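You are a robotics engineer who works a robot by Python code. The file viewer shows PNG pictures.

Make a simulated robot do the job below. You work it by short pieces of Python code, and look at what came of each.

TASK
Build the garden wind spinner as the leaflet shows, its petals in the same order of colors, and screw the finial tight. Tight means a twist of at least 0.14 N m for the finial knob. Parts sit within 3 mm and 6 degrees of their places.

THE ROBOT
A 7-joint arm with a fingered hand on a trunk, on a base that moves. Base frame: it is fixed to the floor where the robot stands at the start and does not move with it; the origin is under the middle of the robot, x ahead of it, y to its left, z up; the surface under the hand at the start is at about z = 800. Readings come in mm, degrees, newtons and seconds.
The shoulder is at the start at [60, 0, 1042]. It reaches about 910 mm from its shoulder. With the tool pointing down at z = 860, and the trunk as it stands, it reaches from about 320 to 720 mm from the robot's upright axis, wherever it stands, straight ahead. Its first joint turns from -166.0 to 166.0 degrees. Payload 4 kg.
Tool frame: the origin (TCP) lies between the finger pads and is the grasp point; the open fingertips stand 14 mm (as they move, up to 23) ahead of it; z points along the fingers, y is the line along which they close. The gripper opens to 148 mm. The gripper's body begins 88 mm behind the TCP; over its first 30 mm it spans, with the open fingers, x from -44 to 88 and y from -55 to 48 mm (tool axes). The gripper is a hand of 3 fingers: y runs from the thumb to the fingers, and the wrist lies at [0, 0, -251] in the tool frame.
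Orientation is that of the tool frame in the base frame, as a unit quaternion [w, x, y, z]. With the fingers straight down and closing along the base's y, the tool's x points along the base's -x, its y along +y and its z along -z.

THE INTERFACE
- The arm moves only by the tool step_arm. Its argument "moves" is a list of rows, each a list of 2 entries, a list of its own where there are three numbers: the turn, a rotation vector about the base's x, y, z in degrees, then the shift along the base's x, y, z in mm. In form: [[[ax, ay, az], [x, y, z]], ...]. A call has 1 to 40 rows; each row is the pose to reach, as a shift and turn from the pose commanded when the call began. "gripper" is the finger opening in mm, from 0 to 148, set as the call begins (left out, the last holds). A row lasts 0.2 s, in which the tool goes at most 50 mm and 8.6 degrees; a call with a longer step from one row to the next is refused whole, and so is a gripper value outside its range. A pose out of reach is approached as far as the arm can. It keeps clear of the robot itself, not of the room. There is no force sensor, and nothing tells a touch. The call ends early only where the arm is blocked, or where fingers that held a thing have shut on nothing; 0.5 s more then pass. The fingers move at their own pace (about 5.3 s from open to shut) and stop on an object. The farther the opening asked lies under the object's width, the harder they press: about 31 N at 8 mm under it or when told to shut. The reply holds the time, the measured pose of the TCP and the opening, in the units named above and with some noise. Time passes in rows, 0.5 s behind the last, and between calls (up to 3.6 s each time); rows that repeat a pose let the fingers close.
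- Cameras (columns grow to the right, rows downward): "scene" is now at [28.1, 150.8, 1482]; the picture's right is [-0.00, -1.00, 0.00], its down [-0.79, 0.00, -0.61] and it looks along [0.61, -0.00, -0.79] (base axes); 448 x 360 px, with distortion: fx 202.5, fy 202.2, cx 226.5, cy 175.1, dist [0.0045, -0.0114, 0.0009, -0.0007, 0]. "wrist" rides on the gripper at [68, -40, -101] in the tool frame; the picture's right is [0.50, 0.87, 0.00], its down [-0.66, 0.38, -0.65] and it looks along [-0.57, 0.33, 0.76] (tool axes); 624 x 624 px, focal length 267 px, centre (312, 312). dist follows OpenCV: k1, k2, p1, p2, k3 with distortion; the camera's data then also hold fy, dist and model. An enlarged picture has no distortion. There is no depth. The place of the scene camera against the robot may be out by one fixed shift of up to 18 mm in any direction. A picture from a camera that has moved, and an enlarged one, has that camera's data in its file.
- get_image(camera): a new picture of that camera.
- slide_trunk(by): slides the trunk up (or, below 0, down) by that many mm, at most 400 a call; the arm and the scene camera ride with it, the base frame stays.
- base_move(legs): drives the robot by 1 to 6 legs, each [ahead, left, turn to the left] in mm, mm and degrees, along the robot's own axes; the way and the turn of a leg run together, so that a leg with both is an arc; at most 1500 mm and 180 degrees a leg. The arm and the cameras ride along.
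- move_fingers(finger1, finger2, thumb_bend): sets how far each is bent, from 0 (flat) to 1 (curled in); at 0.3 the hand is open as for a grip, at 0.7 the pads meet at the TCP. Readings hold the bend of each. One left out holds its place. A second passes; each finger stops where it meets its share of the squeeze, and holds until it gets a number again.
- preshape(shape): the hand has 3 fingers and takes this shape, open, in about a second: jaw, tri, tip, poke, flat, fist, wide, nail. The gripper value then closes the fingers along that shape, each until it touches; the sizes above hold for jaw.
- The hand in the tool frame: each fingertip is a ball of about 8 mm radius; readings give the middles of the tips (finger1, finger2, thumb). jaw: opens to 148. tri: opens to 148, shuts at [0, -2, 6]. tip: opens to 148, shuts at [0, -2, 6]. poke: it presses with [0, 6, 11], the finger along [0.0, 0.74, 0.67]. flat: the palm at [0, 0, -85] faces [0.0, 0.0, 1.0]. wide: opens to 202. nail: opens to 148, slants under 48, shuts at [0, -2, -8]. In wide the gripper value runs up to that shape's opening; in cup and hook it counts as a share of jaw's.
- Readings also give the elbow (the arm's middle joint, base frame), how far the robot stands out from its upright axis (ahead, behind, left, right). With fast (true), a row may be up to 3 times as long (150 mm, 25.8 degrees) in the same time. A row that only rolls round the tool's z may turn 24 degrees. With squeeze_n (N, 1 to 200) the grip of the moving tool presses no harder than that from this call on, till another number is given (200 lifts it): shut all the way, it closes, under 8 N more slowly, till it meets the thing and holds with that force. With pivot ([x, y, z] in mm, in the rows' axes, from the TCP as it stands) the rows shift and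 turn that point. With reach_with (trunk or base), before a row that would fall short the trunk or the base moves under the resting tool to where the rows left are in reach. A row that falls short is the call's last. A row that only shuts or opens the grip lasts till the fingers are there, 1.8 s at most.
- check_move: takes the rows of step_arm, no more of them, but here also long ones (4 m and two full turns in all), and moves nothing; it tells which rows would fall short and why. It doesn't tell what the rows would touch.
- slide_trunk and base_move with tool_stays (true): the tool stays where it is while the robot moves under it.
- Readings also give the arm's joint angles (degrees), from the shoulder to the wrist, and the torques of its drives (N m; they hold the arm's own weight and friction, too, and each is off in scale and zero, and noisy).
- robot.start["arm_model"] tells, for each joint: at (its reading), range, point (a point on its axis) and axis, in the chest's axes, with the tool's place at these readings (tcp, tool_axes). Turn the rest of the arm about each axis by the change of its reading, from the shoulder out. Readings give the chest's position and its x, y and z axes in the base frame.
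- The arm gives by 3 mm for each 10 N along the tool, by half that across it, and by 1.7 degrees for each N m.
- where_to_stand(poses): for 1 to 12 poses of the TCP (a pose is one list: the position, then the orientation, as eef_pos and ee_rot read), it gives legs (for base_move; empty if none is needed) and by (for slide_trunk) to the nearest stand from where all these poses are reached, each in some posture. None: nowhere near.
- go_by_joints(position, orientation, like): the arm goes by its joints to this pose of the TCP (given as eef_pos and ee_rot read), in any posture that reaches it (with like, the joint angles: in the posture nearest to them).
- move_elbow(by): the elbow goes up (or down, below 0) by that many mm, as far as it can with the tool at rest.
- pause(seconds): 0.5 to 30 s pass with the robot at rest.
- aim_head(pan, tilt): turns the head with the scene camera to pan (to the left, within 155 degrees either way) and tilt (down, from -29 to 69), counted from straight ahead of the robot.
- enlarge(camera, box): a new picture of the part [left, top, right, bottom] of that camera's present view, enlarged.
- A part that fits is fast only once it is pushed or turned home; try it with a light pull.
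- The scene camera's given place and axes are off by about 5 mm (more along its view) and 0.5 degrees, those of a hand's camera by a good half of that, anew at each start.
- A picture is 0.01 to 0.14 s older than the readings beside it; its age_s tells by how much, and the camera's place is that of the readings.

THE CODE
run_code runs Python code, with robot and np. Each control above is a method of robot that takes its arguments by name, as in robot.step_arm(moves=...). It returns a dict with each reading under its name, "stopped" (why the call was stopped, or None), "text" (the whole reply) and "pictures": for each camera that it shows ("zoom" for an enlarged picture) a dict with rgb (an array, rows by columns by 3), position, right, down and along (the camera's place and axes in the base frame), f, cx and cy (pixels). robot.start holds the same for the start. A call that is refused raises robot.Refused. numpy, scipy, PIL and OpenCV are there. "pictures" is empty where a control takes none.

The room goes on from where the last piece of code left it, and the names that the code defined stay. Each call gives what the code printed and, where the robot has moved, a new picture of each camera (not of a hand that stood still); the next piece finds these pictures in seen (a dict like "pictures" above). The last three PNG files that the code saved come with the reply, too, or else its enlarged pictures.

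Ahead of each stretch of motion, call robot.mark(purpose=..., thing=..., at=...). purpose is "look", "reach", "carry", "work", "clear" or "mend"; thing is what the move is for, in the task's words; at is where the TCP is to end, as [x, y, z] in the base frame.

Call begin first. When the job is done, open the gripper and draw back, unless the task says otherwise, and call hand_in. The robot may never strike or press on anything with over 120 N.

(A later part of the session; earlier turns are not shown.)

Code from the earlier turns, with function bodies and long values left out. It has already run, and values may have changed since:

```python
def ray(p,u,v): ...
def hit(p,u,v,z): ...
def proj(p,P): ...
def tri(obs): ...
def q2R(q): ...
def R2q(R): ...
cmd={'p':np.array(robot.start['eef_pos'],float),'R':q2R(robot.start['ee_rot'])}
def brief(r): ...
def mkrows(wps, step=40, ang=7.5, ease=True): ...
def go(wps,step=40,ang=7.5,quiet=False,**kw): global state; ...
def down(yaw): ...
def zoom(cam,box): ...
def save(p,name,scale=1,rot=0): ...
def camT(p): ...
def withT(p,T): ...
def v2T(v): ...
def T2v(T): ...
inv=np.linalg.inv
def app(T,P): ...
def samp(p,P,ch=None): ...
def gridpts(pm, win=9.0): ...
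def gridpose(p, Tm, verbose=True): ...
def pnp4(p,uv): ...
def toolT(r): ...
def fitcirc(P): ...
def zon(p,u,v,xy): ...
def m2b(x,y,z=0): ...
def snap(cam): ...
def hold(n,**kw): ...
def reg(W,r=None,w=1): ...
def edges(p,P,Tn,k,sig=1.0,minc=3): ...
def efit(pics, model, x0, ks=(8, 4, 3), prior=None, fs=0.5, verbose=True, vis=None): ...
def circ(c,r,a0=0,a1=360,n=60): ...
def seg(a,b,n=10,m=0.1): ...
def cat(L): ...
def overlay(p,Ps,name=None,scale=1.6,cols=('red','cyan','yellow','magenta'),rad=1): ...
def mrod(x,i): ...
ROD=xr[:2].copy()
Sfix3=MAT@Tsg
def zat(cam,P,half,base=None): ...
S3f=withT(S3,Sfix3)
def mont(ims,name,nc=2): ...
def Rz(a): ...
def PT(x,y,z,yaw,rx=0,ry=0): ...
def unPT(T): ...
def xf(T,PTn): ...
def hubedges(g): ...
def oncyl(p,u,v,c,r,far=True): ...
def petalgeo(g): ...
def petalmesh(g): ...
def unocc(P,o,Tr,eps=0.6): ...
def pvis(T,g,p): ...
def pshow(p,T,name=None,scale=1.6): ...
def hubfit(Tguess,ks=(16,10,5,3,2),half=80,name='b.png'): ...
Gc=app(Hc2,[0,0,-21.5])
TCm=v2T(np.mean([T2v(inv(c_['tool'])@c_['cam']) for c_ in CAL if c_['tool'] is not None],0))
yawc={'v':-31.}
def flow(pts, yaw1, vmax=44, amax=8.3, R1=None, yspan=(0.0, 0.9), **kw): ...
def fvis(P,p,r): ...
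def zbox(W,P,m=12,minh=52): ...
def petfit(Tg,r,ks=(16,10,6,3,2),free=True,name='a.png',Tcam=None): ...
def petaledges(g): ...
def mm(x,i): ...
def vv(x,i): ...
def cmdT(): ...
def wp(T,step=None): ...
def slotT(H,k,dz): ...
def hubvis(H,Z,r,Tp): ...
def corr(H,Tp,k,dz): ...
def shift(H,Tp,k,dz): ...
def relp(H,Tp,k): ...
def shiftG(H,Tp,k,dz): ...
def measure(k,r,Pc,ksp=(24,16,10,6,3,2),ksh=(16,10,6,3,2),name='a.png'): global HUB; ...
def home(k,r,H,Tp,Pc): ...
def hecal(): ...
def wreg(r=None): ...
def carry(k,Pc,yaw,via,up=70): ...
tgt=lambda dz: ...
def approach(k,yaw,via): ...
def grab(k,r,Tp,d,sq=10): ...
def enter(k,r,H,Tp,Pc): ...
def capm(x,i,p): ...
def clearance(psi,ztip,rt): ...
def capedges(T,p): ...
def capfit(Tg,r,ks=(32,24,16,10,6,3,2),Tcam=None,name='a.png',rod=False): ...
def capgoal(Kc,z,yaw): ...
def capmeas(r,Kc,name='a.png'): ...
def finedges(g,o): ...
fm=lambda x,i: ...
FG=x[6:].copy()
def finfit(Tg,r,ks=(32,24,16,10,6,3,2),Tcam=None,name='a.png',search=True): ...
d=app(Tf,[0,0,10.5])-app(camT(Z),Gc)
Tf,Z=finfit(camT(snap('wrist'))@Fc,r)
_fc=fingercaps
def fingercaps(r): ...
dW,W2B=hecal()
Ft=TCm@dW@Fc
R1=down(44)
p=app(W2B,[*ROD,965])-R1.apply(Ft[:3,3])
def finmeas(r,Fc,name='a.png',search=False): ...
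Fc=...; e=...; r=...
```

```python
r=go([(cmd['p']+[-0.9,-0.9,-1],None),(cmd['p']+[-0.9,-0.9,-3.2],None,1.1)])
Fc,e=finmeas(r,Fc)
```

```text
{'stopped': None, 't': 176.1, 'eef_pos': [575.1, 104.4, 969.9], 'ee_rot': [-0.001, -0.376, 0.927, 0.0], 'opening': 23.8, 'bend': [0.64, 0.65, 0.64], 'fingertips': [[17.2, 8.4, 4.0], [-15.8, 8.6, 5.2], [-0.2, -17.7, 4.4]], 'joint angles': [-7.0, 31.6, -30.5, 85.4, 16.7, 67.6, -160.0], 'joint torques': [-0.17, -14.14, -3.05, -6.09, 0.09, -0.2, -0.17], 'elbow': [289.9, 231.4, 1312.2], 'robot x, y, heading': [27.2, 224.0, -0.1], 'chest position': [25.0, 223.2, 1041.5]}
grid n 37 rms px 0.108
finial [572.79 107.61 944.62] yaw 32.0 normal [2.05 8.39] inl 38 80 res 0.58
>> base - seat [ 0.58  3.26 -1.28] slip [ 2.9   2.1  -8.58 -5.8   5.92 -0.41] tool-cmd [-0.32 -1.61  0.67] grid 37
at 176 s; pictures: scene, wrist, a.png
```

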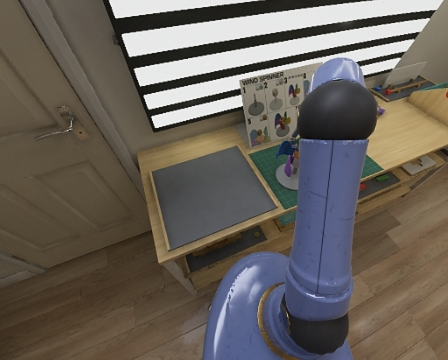

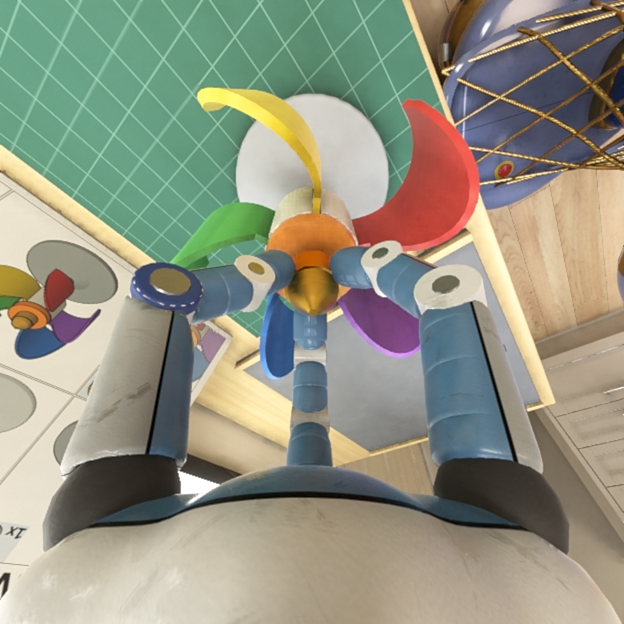

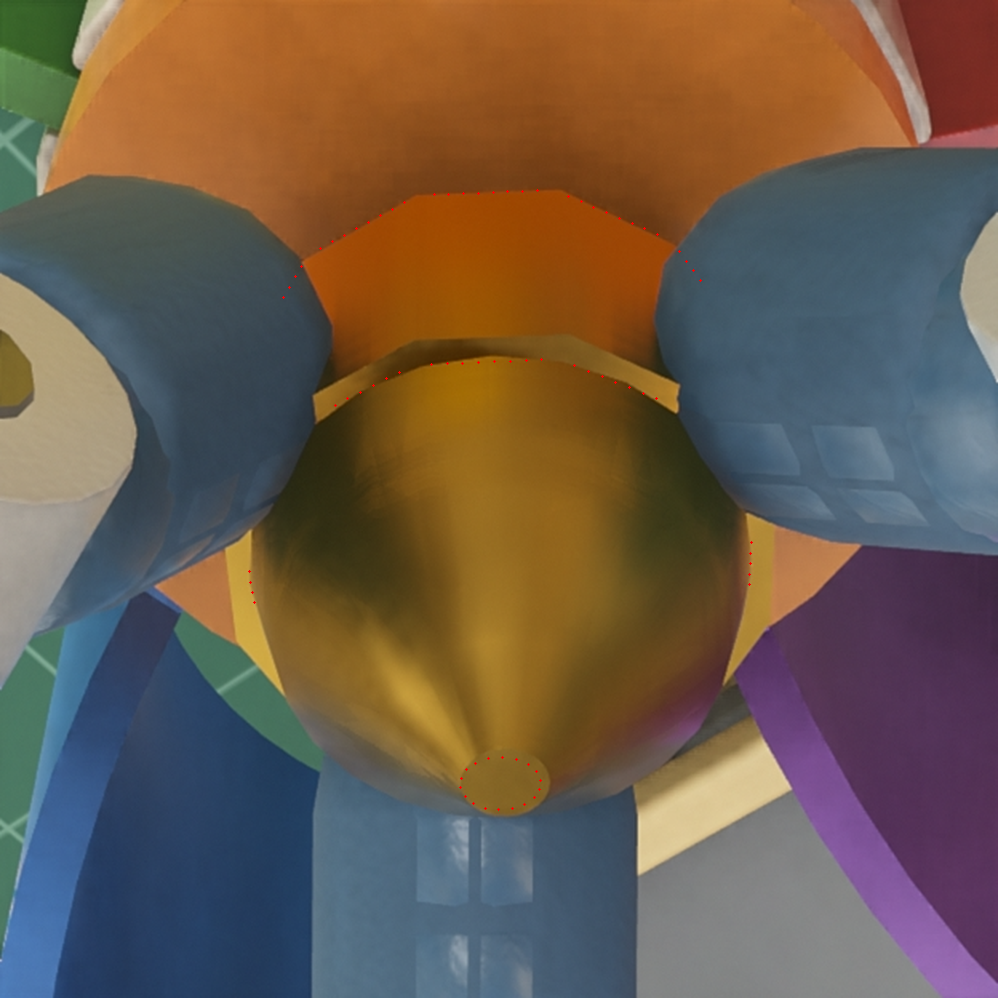

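```python
Fc0=inv(TCm@dW)@Ft
def finfit(Tg,r,Tcam=None,name='a.png',search=True):
    W=snap('wrist')
    if Tcam is not None: W=withT(W,Tcam)
    Z=withT(zbox(W,app(Tg,finedges(FG,app(inv(Tg),W['position']))[0]),m=18),camT(W));best=None
    for a0 in ((0,6,-6,12,-12) if search else (0,)):
      for ks in ((8,5,3,2),(20,12,8,5,3,2)):
        T0=Tg@PT(0,0,0,a0);E=finedges(FG,app(inv(T0),W['position']));v0=fvis(app(T0,E[0]),Z,r)
        x=efit([Z],lambda x,i:xf(T0@v2T(x),E),np.zeros(6),ks=ks,vis=lambda x,i:v0,verbose=False,prior=lambda x:np.r_[np.tile(x[3:5]*0.2,3),np.tile(x[2:3]*0.1,4)])
        sc=(abs(efit.last.fun[:-10])<0.7).sum()
        if best is None or sc>best[0]+2: best=(sc,T0@v2T(x),app(T0@v2T(x),E[0])[v0],np.median(abs(efit.last.fun)))
    T=best[1];print('finial',T[:3,3],'yaw',round(unPT(T)[3],1),'normal',np.degrees(T[:2,2]),'inl',best[0],len(best[2]),'res',round(best[3],2))
    if name: overlay(Z,[best[2]],name)
    return T,Z
Fc,e=finmeas(r,Fc0,search=True)
```

```text
grid n 37 rms px 0.108
finial [571.89 104.45 953.11] yaw 31.3 normal [-0.52  0.62] inl 65 79 res 0.1
>> base - seat [-0.32  0.09  7.21] slip [-0.06 -0.03  0.25  0.1   0.    0.28] tool-cmd [-0.31 -1.62  0.68] grid 37
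at 176 s; pictures: a.png
```

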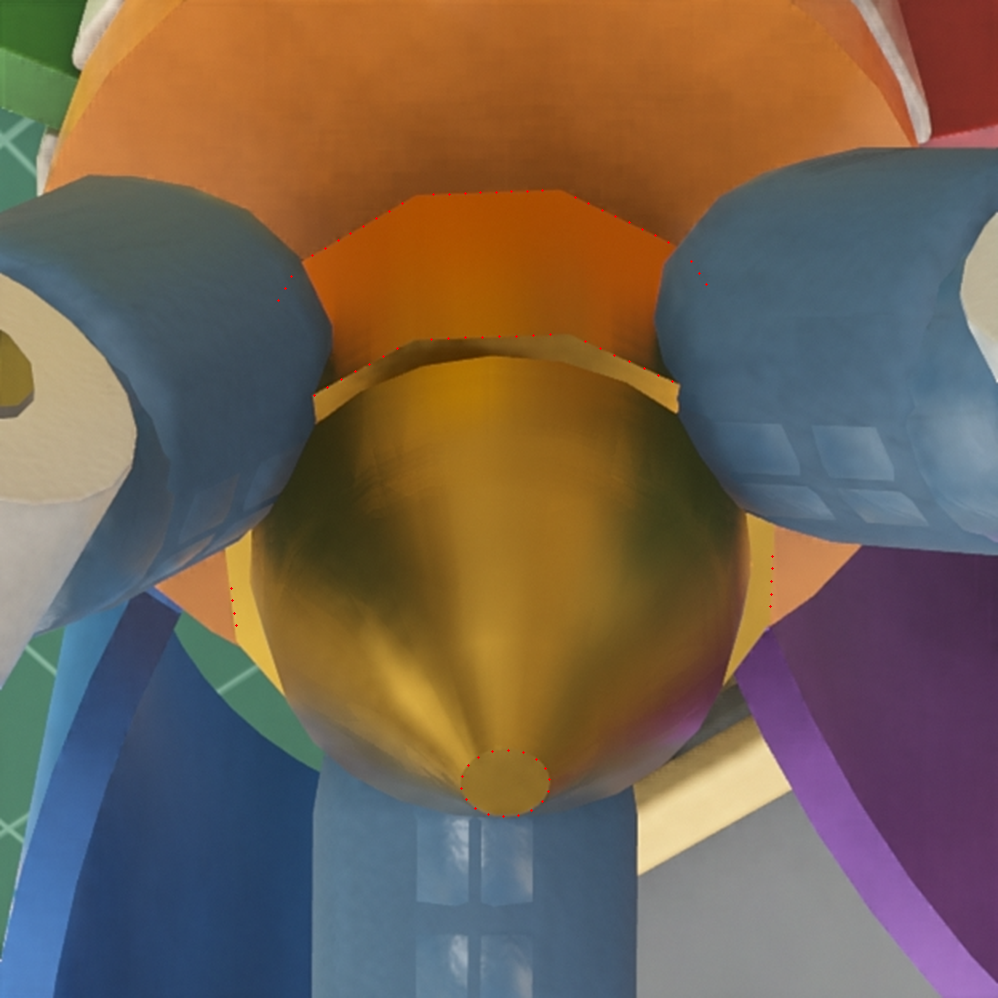

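```python
r=go([(cmd['p']+[0.2,0,-3],None,1)])
Fc,e=finmeas(r,Fc)
```

```text
{'stopped': None, 't': 177.0, 'eef_pos': [575.2, 105.5, 966.1], 'ee_rot': [-0.001, -0.376, 0.927, 0.0], 'opening': 23.8, 'bend': [0.64, 0.64, 0.64], 'fingertips': [[17.0, 9.8, 5.7], [-15.8, 8.6, 5.2], [-0.2, -17.7, 4.4]], 'joint angles': [-7.0, 31.9, -30.3, 85.5, 16.8, 67.3, -160.0], 'joint torques': [-0.69, -13.82, -3.1, -5.94, 0.0, -0.33, -0.16], 'elbow': [293.1, 229.2, 1309.9], 'robot x, y, heading': [27.1, 224.0, -0.1], 'chest position': [24.8, 223.3, 1041.5]}
grid n 36 rms px 0.11
finial [572.33 104.84 950.4 ] yaw 31.2 normal [0.07 0.45] inl 67 82 res 0.11
>> base - seat [0.12 0.49 4.5 ] slip [-0.08  0.26  0.14  0.43  0.4  -0.09] tool-cmd [ 0.14 -1.41  0.84] grid 36
at 177 s; pictures: scene, wrist, a.png
```

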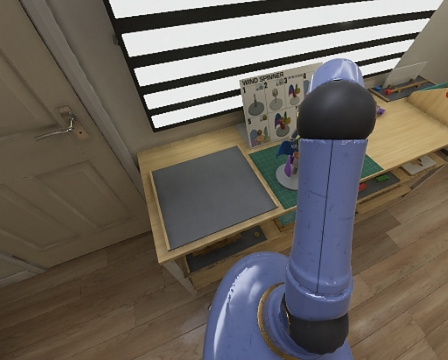

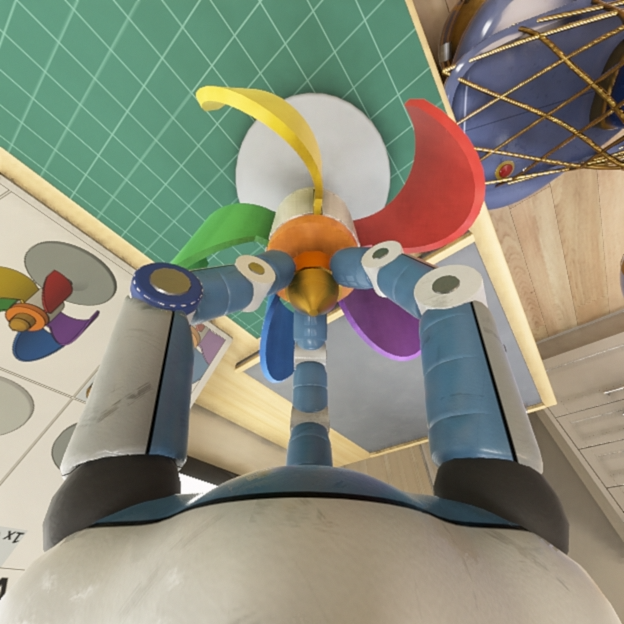

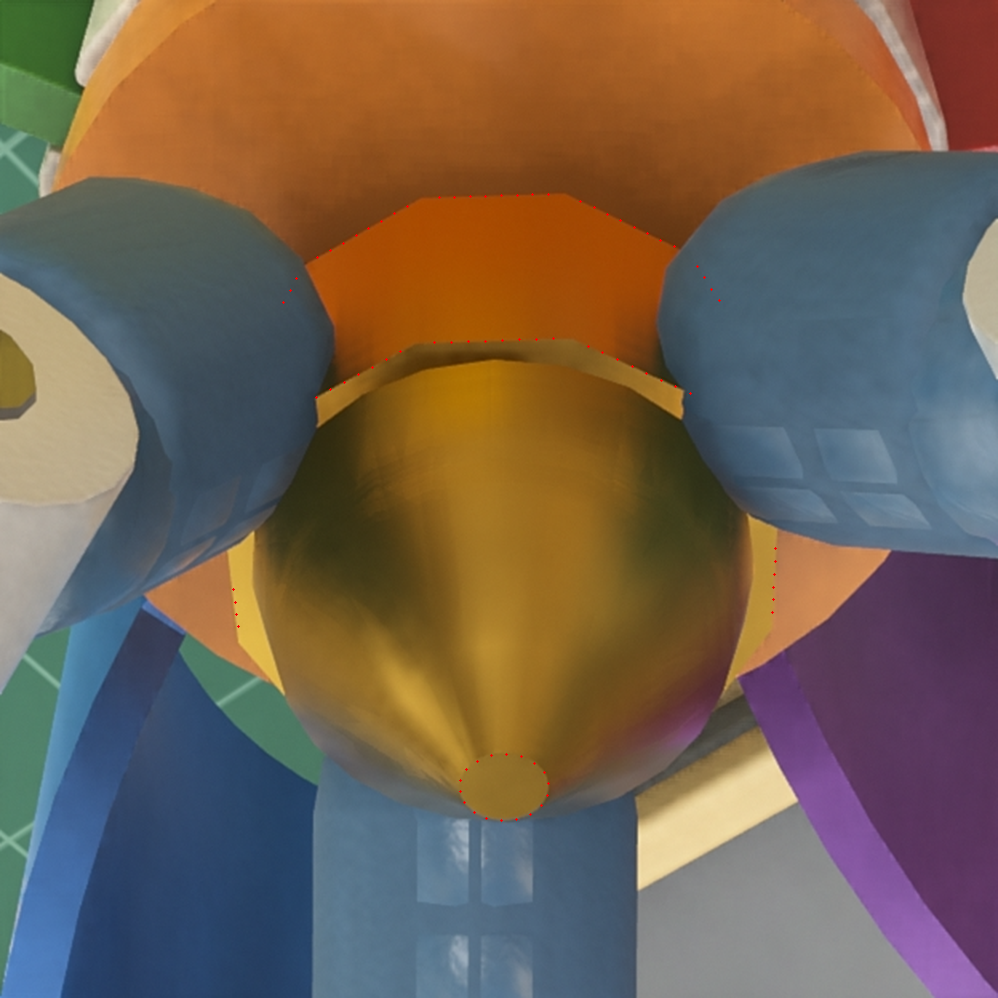

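```python
r=go([(cmd['p']+[0,-0.3,-2.6],None,1)])
Fc,e=finmeas(r,Fc)
```

```text
{'stopped': None, 't': 177.8, 'eef_pos': [575.2, 105.4, 965.6], 'ee_rot': [0.0, -0.376, 0.927, 0.0], 'opening': 24.2, 'bend': [0.64, 0.65, 0.64], 'fingertips': [[17.0, 9.8, 5.7], [-16.2, 10.6, 4.9], [-0.2, -17.7, 4.4]], 'joint angles': [-6.9, 32.0, -30.3, 85.5, 16.8, 67.1, -160.0], 'joint torques': [0.12, -11.19, -2.44, -4.54, 0.22, -0.42, -0.17], 'elbow': [293.3, 229.3, 1309.8], 'robot x, y, heading': [27.1, 224.0, -0.1], 'chest position': [24.6, 223.3, 1041.5]}
grid n 36 rms px 0.108
finial [572.34 104.84 950.39] yaw 31.1 normal [0.05 0.45] inl 67 81 res 0.12
>> base - seat [0.12 0.49 4.49] slip [ 0.    0.    0.38  0.03  0.04 -0.08] tool-cmd [ 0.12 -1.11  3.05] grid 36
at 178 s; pictures: scene, wrist, a.png
```

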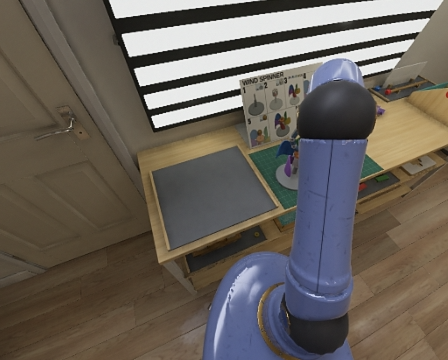

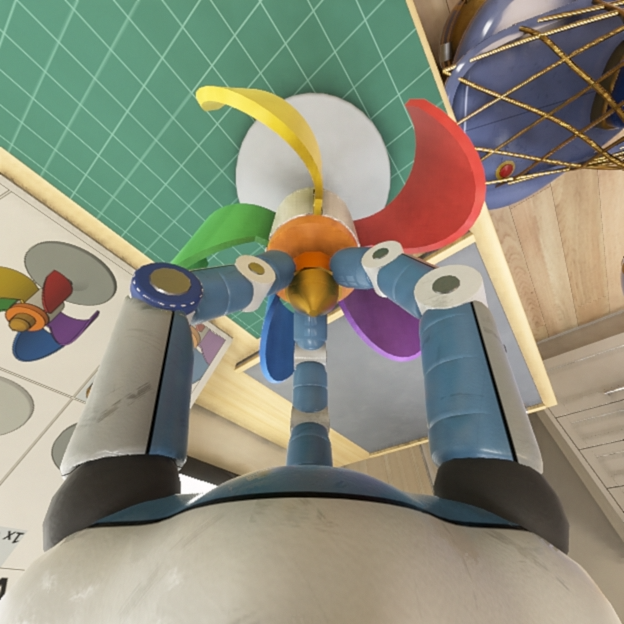

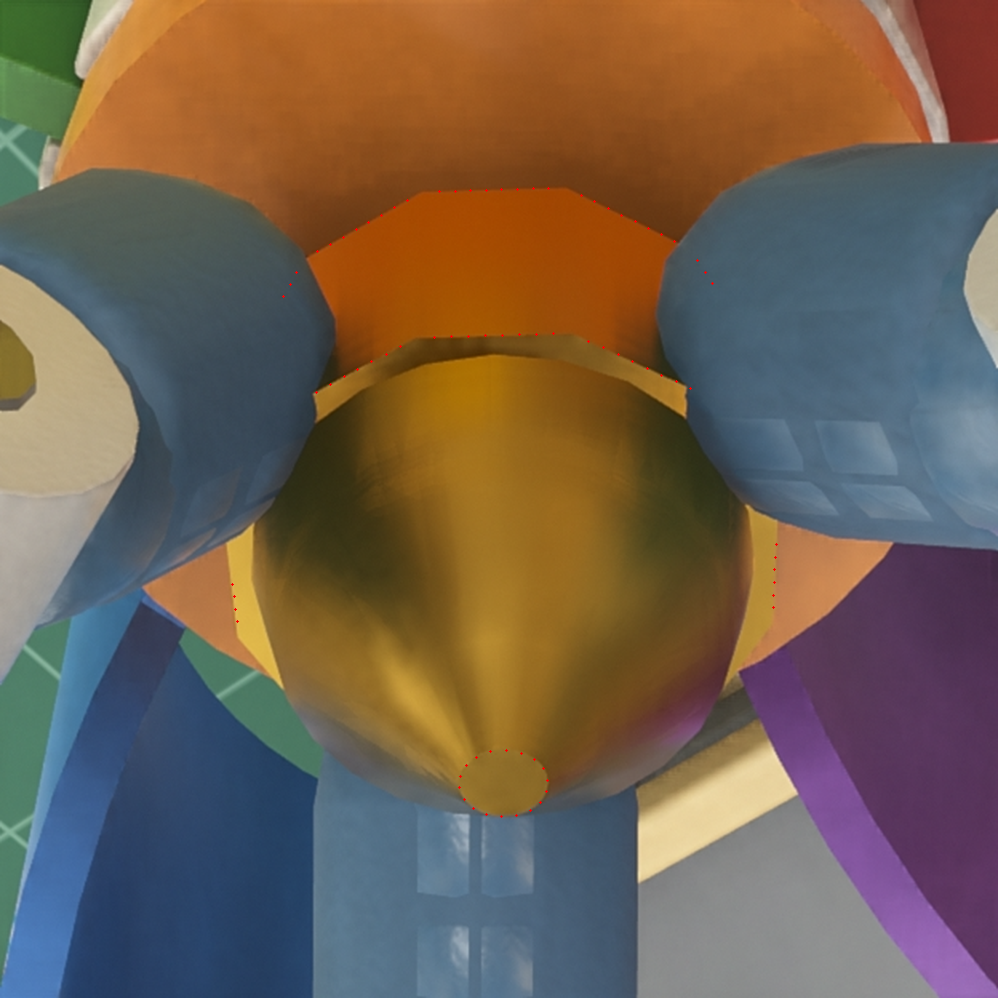

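```python
PIV=np.array([0.0,1.0,0.])
def twist(da,dz=0.,dxy=(0,0),rate=18,**kw):
    n=int(np.ceil(abs(da)/rate));n+=1 if n>3 else 0
    w=np.ones(n)
    if n>3: w[0]=w[-1]=0.5
    u=np.cumsum(w)/w.sum();c0=cmd['p']+cmd['R'].apply(PIV);y0=yawc['v']
    wps=[(c0+np.array([*dxy,dz])*s-down(y0+da*s).apply(PIV),down(y0+da*s)) for s in u]
    try: r=go(wps,step=49,ang=25,quiet=True,**kw)
    except robot.Refused as ex:
        print('refused:',str(ex)[:150]);r=go(wps,step=49,ang=25,quiet=True,fast=True,**kw)
    yawc['v']=y0+da
    ym=np.degrees((q2R(r['ee_rot'])*down(yawc['v']).inv()).as_rotvec())
    if r['stopped']: yawc['v']+=ym[2]
    print('psi',round(yawc['v'],1),'rot err',ym,'t',r['t'],'q',r['joint angles'],'tau',r['joint torques'],'open',r['opening'],r['fingertips'])
    return r
robot.mark(purpose='work',thing='finial',at=(cmd['p']+[0,0,-2]).tolist())
r=twist(-150,-0.5)
Fc,e=finmeas(r,Fc,search=True)
```

```text
psi -106 rot err [-0.09 -0.07  0.06] t 180.2 q [-25.1, 43.1, -62.3, 86.1, 38.8, 74.3, -25.1] tau [-1.62, -11.32, -4.32, -4.6, 0.88, -0.43, -0.16] open 24.9 [[16.7, 9.3, 5.2], [-16.5, 8.9, 4.7], [-0.9, -17.7, 4.6]]
grid n 56 rms px 0.114
finial [572.4  104.1  950.14] yaw -117.2 normal [ 0.12 -0.35] inl 69 83 res 0.11
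>> base - seat [ 0.18 -0.26  4.24] slip [ 0.14 -0.66  0.17 -0.05  0.16  1.53] tool-cmd [0.39 0.82 3.11] grid 56
at 180 s; pictures: scene, wrist, a.png
```

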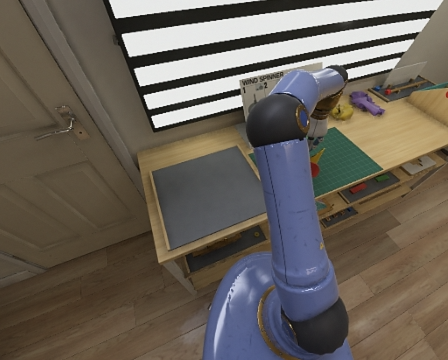

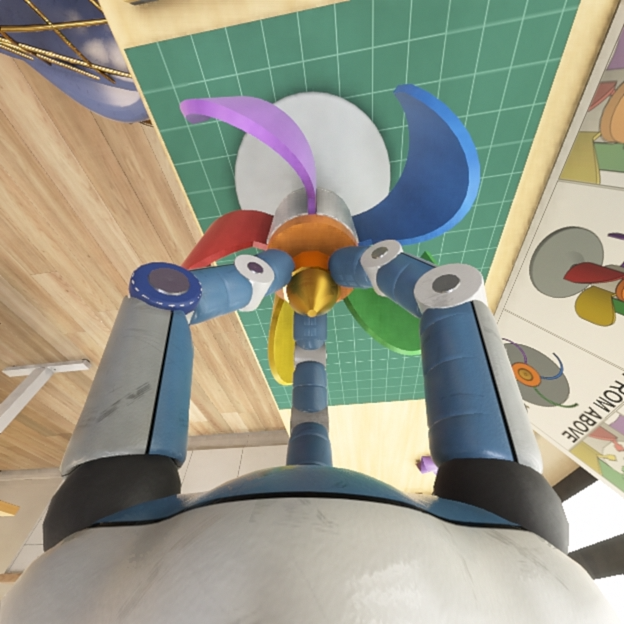

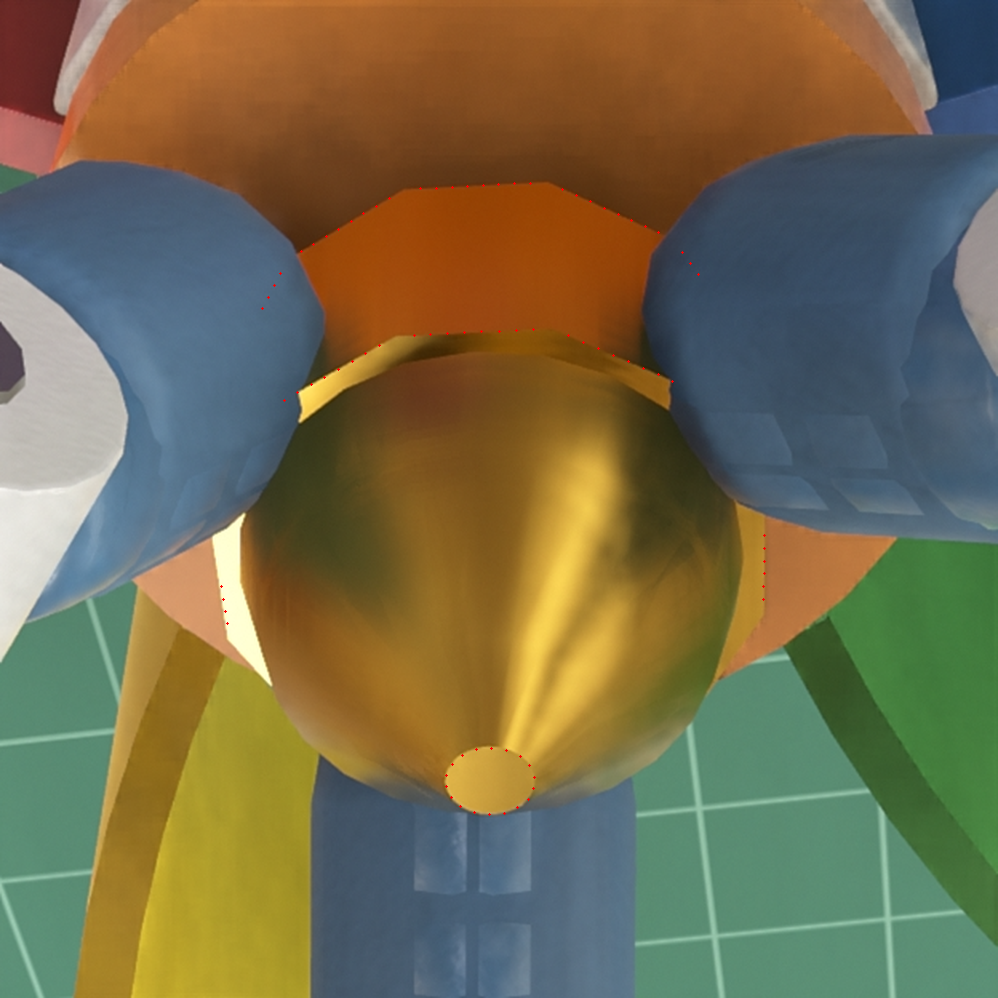

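```python
r=twist(-180,-0.5,dxy=(0,1.0))
Fc,e=finmeas(r,Fc,search=True);print(r['text'].split('joints allow')[1][:50] if 'joints allow' in r['text'] else '')
```

```text
psi -286 rot err [-0.09 -0.07  0.31] t 182.8 q [-31.3, 64.8, -90.7, 85.8, 64.8, 92.3, 140.9] tau [-1.62, -12.99, -5.31, -2.55, 0.61, 0.6, -0.11] open 24.3 [[18.6, 9.3, 5.3], [-14.5, 10.2, 5.7], [0.1, -16.3, 5.2]]
grid n 35 rms px 0.5
finial [572.16 104.58 949.81] yaw 64.5 normal [-0.07  0.24] inl 74 93 res 0.23
>> base - seat [-0.05  0.23  3.91] slip [-1.05  0.76  0.35  0.3  -0.29  1.81] tool-cmd [ 1.2  -1.47  2.95] grid 35
 a turn about the tool's z of: [30.0, -350.0]
trun
at 183 s; pictures: scene, wrist, a.png
```

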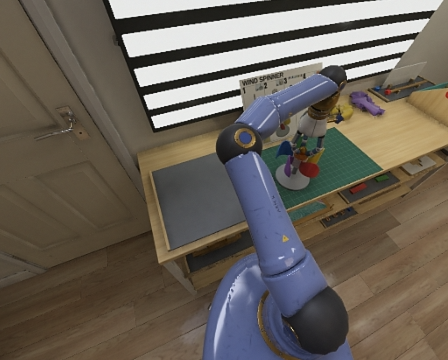

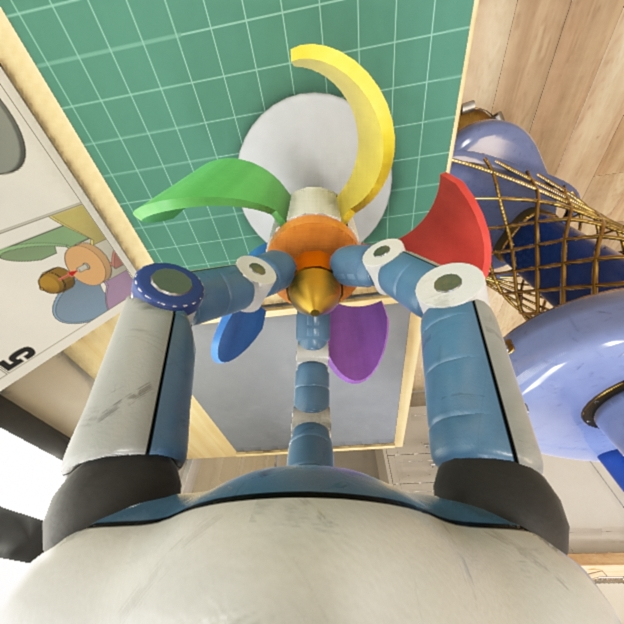

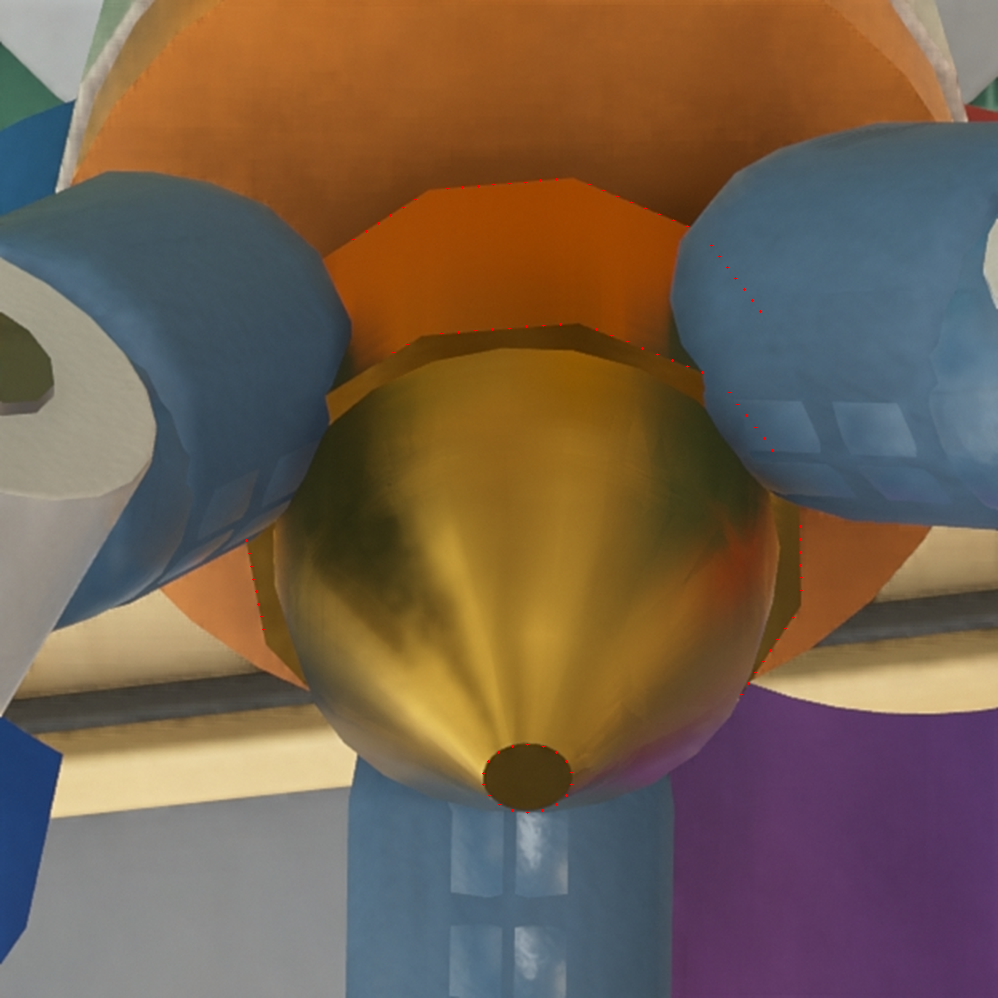

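```python
def regrip(r,back=330,sq=8,lift=2.0):
    global Fc
    Tw=finmeas.T
    r=go([(cmd['p']+[0,0,lift],None)]*2,gripper=39,quiet=True)
    fy=unPT(Tw)[3]+15;tgt=yawc['v']+back;tgt+=((fy-tgt+15)%30-15)
    if tgt>52: tgt-=30
    r=twist(tgt-yawc['v'],0,rate=23.5)
    Wf=wreg(r);Tf,Z=finfit(Tw,r,Tcam=camT(Wf),name='b.png',search=False)
    d=app(Tf,[0,0,10.8])-app(camT(Z),Gc);print('free finial',Tf[:3,3]-[*ROD,945.9],'to go',d)
    assert np.linalg.norm(d)<5
    r=go([(cmd['p']+d,None)]*4,gripper=0,squeeze_n=sq,quiet=True)
    Wf=wreg(r);Fc,e=finmeas(r,inv(camT(Wf))@Tf,name=None);print(r['joint torques'],r['opening'])
    return r,e
r,e=regrip(r)
r=twist(-286-yawc['v'] if yawc['v']<44 else -330,-1.8)
Fc,e=finmeas(r,Fc,search=True)
```

```text
psi 49.5 rot err [-0.21 -0.1   0.42] t 187.5 q [-6.2, 31.7, -28.9, 85.7, 15.8, 66.7, -164.9] tau [-0.29, -14.17, -3.01, -5.74, -0.02, -0.08, -0.15] open 38.0 [[23.1, 14.3, 6.1], [-22.6, 13.1, 6.4], [0.1, -27.0, 6.3]]
grid n 34 rms px 0.111
finial [572.33 104.73 949.67] yaw 64.4 normal [0.01 0.35] inl 112 114 res 0.11
free finial [0.11 0.37 3.77] to go [-1.28 -1.31  0.17]
grid n 35 rms px 0.115
grid n 35 rms px 0.116
finial [572.32 104.7  949.63] yaw 64.5 normal [0.   0.34] inl 74 86 res 0.12
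>> base - seat [0.1  0.34 3.73] slip [-0.02 -0.01 -0.04 -0.   -0.02  0.11] tool-cmd [ 0.65 -1.27  1.46] grid 35
[-0.89, -13.87, -2.54, -6.31, 0.25, 0.17, -0.13] 22.0
psi -280.5 rot err [-0.44 -0.37 -0.09] t 193.2 q [-31.4, 64.1, -90.0, 86.3, 64.2, 91.2, 135.6] tau [-1.09, -13.35, -6.89, -2.33, 0.32, 0.14, -0.12] open 21.9 [[16.5, 10.1, 4.6], [-17.0, 10.0, 5.5], [-0.6, -16.8, 5.6]]
grid n 35 rms px 0.086
finial [572.11 104.73 948.59] yaw 93.8 normal [-0.13  0.44] inl 73 82 res 0.12
>> base - seat [-0.11  0.38  2.69] slip [ 0.34  0.47  0.38  0.26  0.06 -0.32] tool-cmd [ 1.88 -1.74  1.86] grid 35
at 193 s; pictures: scene, wrist, b.png, a.png
```

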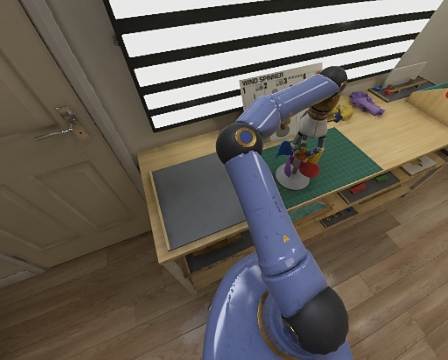

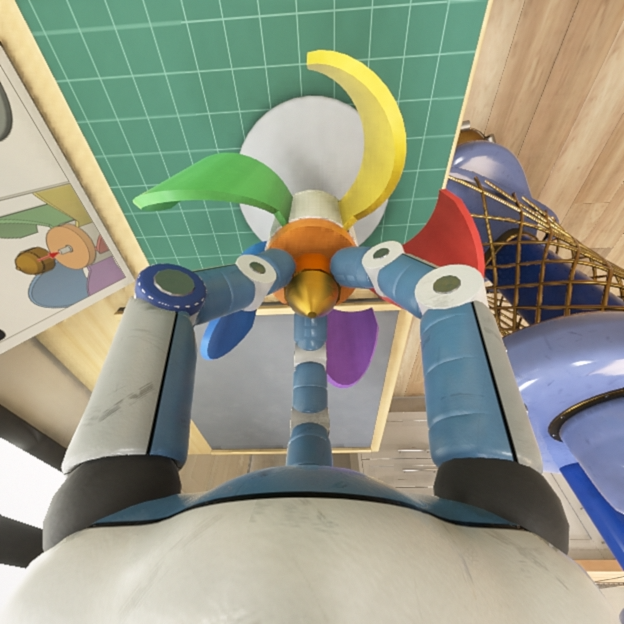

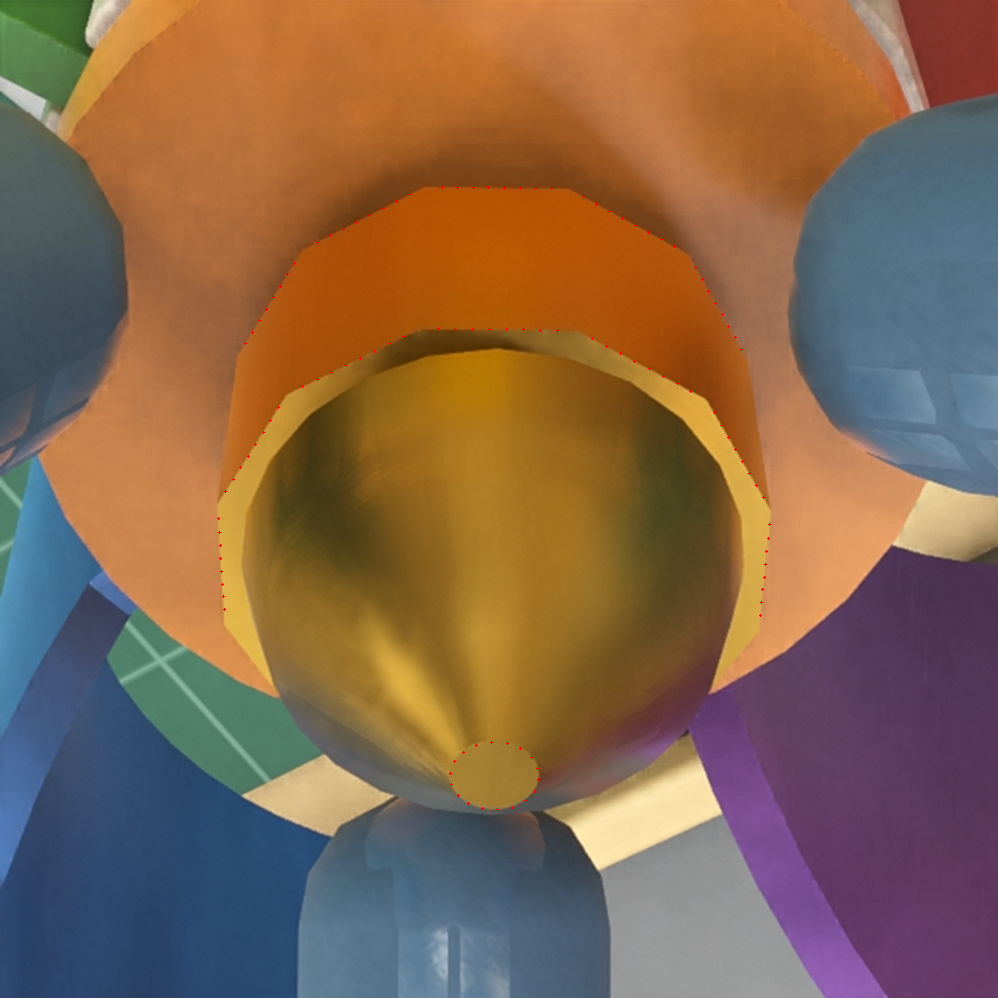

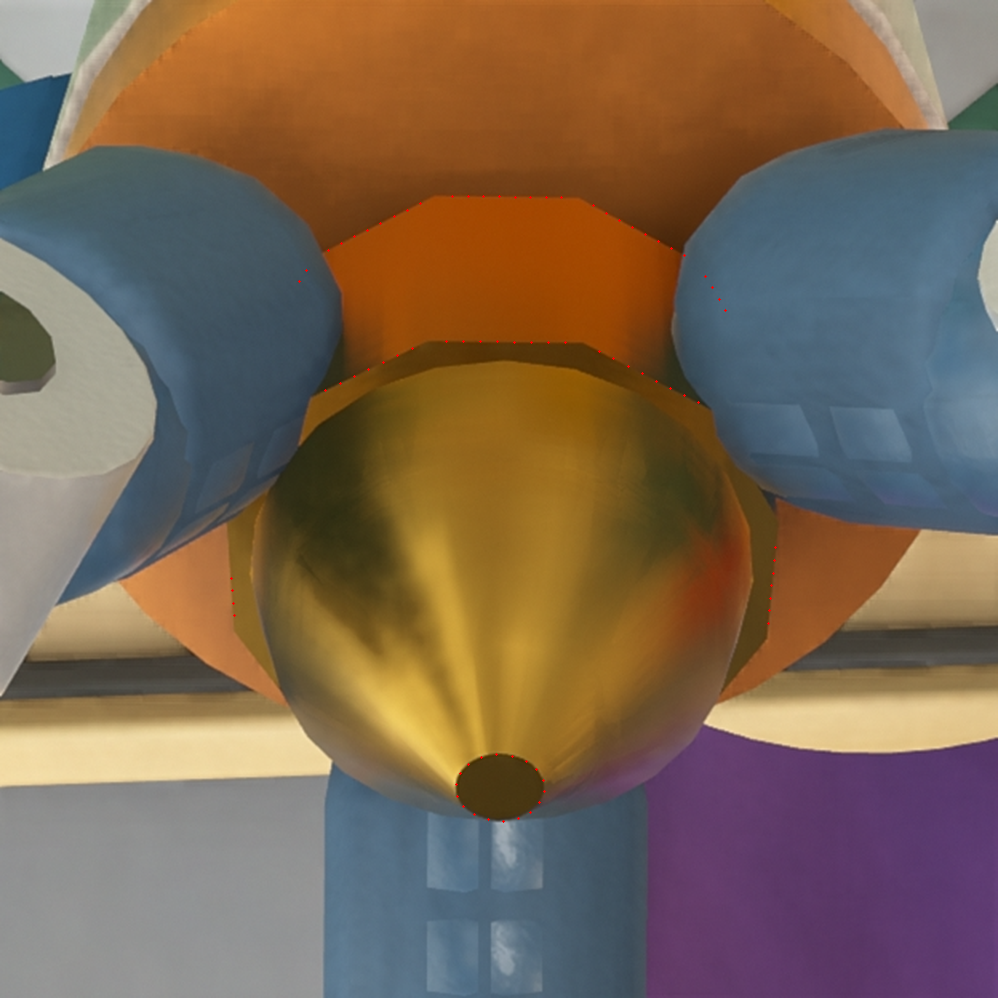

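```python
def stroke(r,parts):
    global Fc
    for da in parts:
        F0=Fc.copy();r=twist(da,da/330*1.6)
        Fc,e=finmeas(r,Fc,search=True);s=T2v(inv(F0)@Fc)[5]
        if abs(s)>3 or r['joint torques'][6]>-0.05 or r['stopped']: print('RESISTANCE');break
    return r,e
r,e=regrip(r,lift=0.8)
r,e=stroke(r,[-210,-120])
```

```text
psi 48.8 rot err [-0.15  0.06  0.64] t 198.1 q [-6.9, 32.0, -30.0, 85.7, 16.5, 66.8, -164.8] tau [-0.29, -13.57, -3.07, -6.08, 0.02, -0.09, -0.13] open 38.9 [[23.9, 14.1, 6.0], [-22.5, 14.0, 5.5], [0.5, -28.2, 6.1]]
grid n 36 rms px 0.113
finial [572.31 104.78 948.67] yaw 93.8 normal [0.05 0.37] inl 107 114 res 0.13
free finial [0.1  0.42 2.77] to go [-0.51  0.07  1.41]
grid n 35 rms px 0.114
grid n 35 rms px 0.115
finial [572.31 104.69 948.67] yaw 93.7 normal [0.1  0.34] inl 70 82 res 0.13
>> base - seat [0.1  0.33 2.77] slip [-0.08  0.   -0.    0.05 -0.03 -0.04] tool-cmd [ 1.26 -1.05  1.1 ] grid 35
[-0.41, -13.95, -2.98, -5.84, 0.16, -0.11, -0.15] 24.6
psi -161.2 rot err [ 0.02 -0.11 -0.05] t 202.3 q [-29.4, 50.7, -74.2, 86.4, 49.2, 80.1, 23.9] tau [-0.64, -13.44, -7.07, -3.41, -0.31, 0.55, -0.11] open 24.8 [[15.9, 9.7, 5.1], [-15.9, 9.7, 5.4], [-0.3, -17.9, 5.4]]
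grid n 70 rms px 0.091
finial [572.1  104.08 948.21] yaw -112.1 normal [-0.29 -0.28] inl 70 81 res 0.1
>> base - seat [-0.11 -0.28  2.31] slip [0.56 0.12 0.35 0.1  0.16 4.24] tool-cmd [3.46 1.29 1.3 ] grid 70
RESISTANCE
at 202 s; pictures: scene, wrist, b.png, a.png
```

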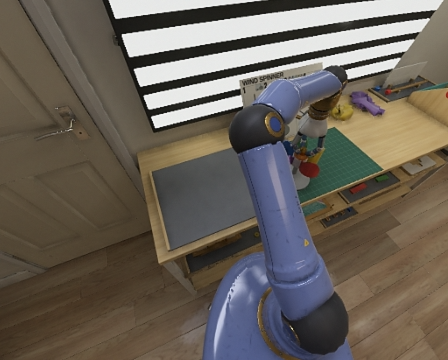

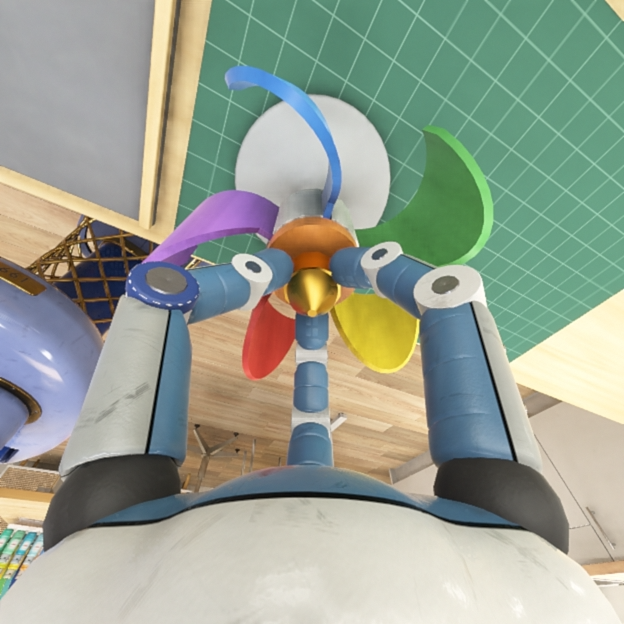

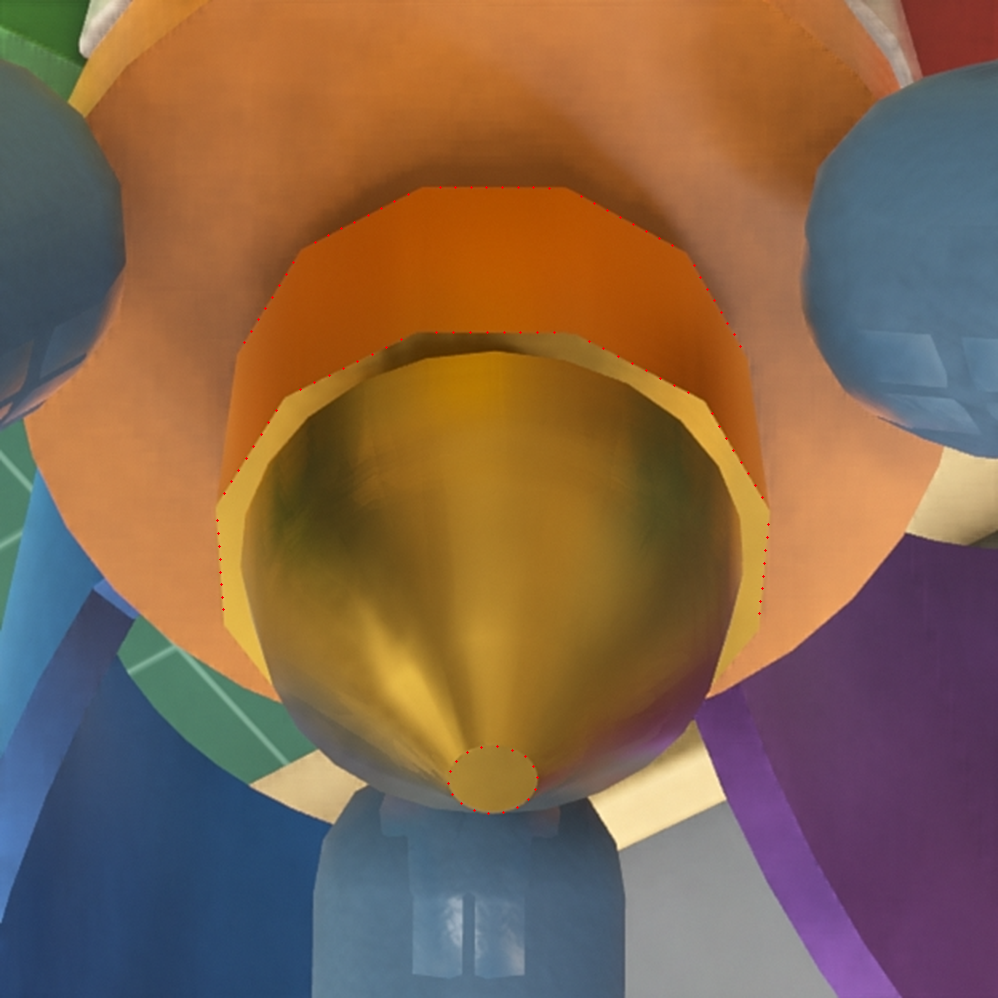

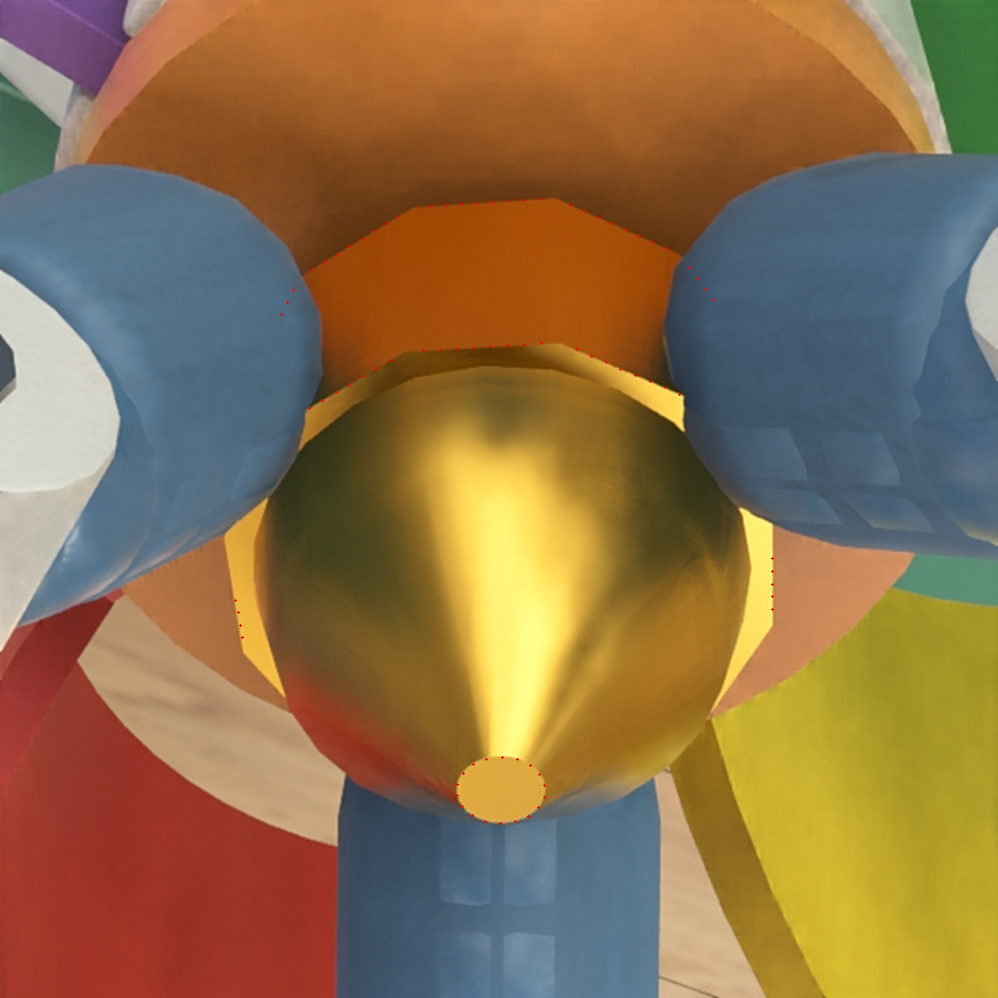

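```python
r=twist(-120,-0.6,dxy=(1.0,0.5))
Fc,e=finmeas(r,Fc,search=True)
Sx=withT(zat('scene',[*ROD,950],16,S3f),Sfix3);save(Sx,'b.png',2)
```

```text
psi -281.2 rot err [ 0.09  0.07 -0.25] t 204.3 q [-31.1, 64.3, -90.3, 86.0, 64.4, 92.1, 136.3] tau [-2.4, -14.35, -7.11, -3.0, 0.77, 0.47, -0.09] open 24.5 [[17.0, 8.4, 5.4], [-17.7, 10.4, 4.4], [0.2, -19.2, 4.5]]
grid n 34 rms px 0.085
finial [572.1  104.7  947.77] yaw 126.4 normal [-0.12  0.4 ] inl 75 81 res 0.16
>> base - seat [-0.11  0.34  1.87] slip [-0.32 -0.51 -0.01  0.08  0.14 -1.29] tool-cmd [ 0.7  -2.28  1.46] grid 34
at 204 s; pictures: scene, wrist, a.png, b.png
```

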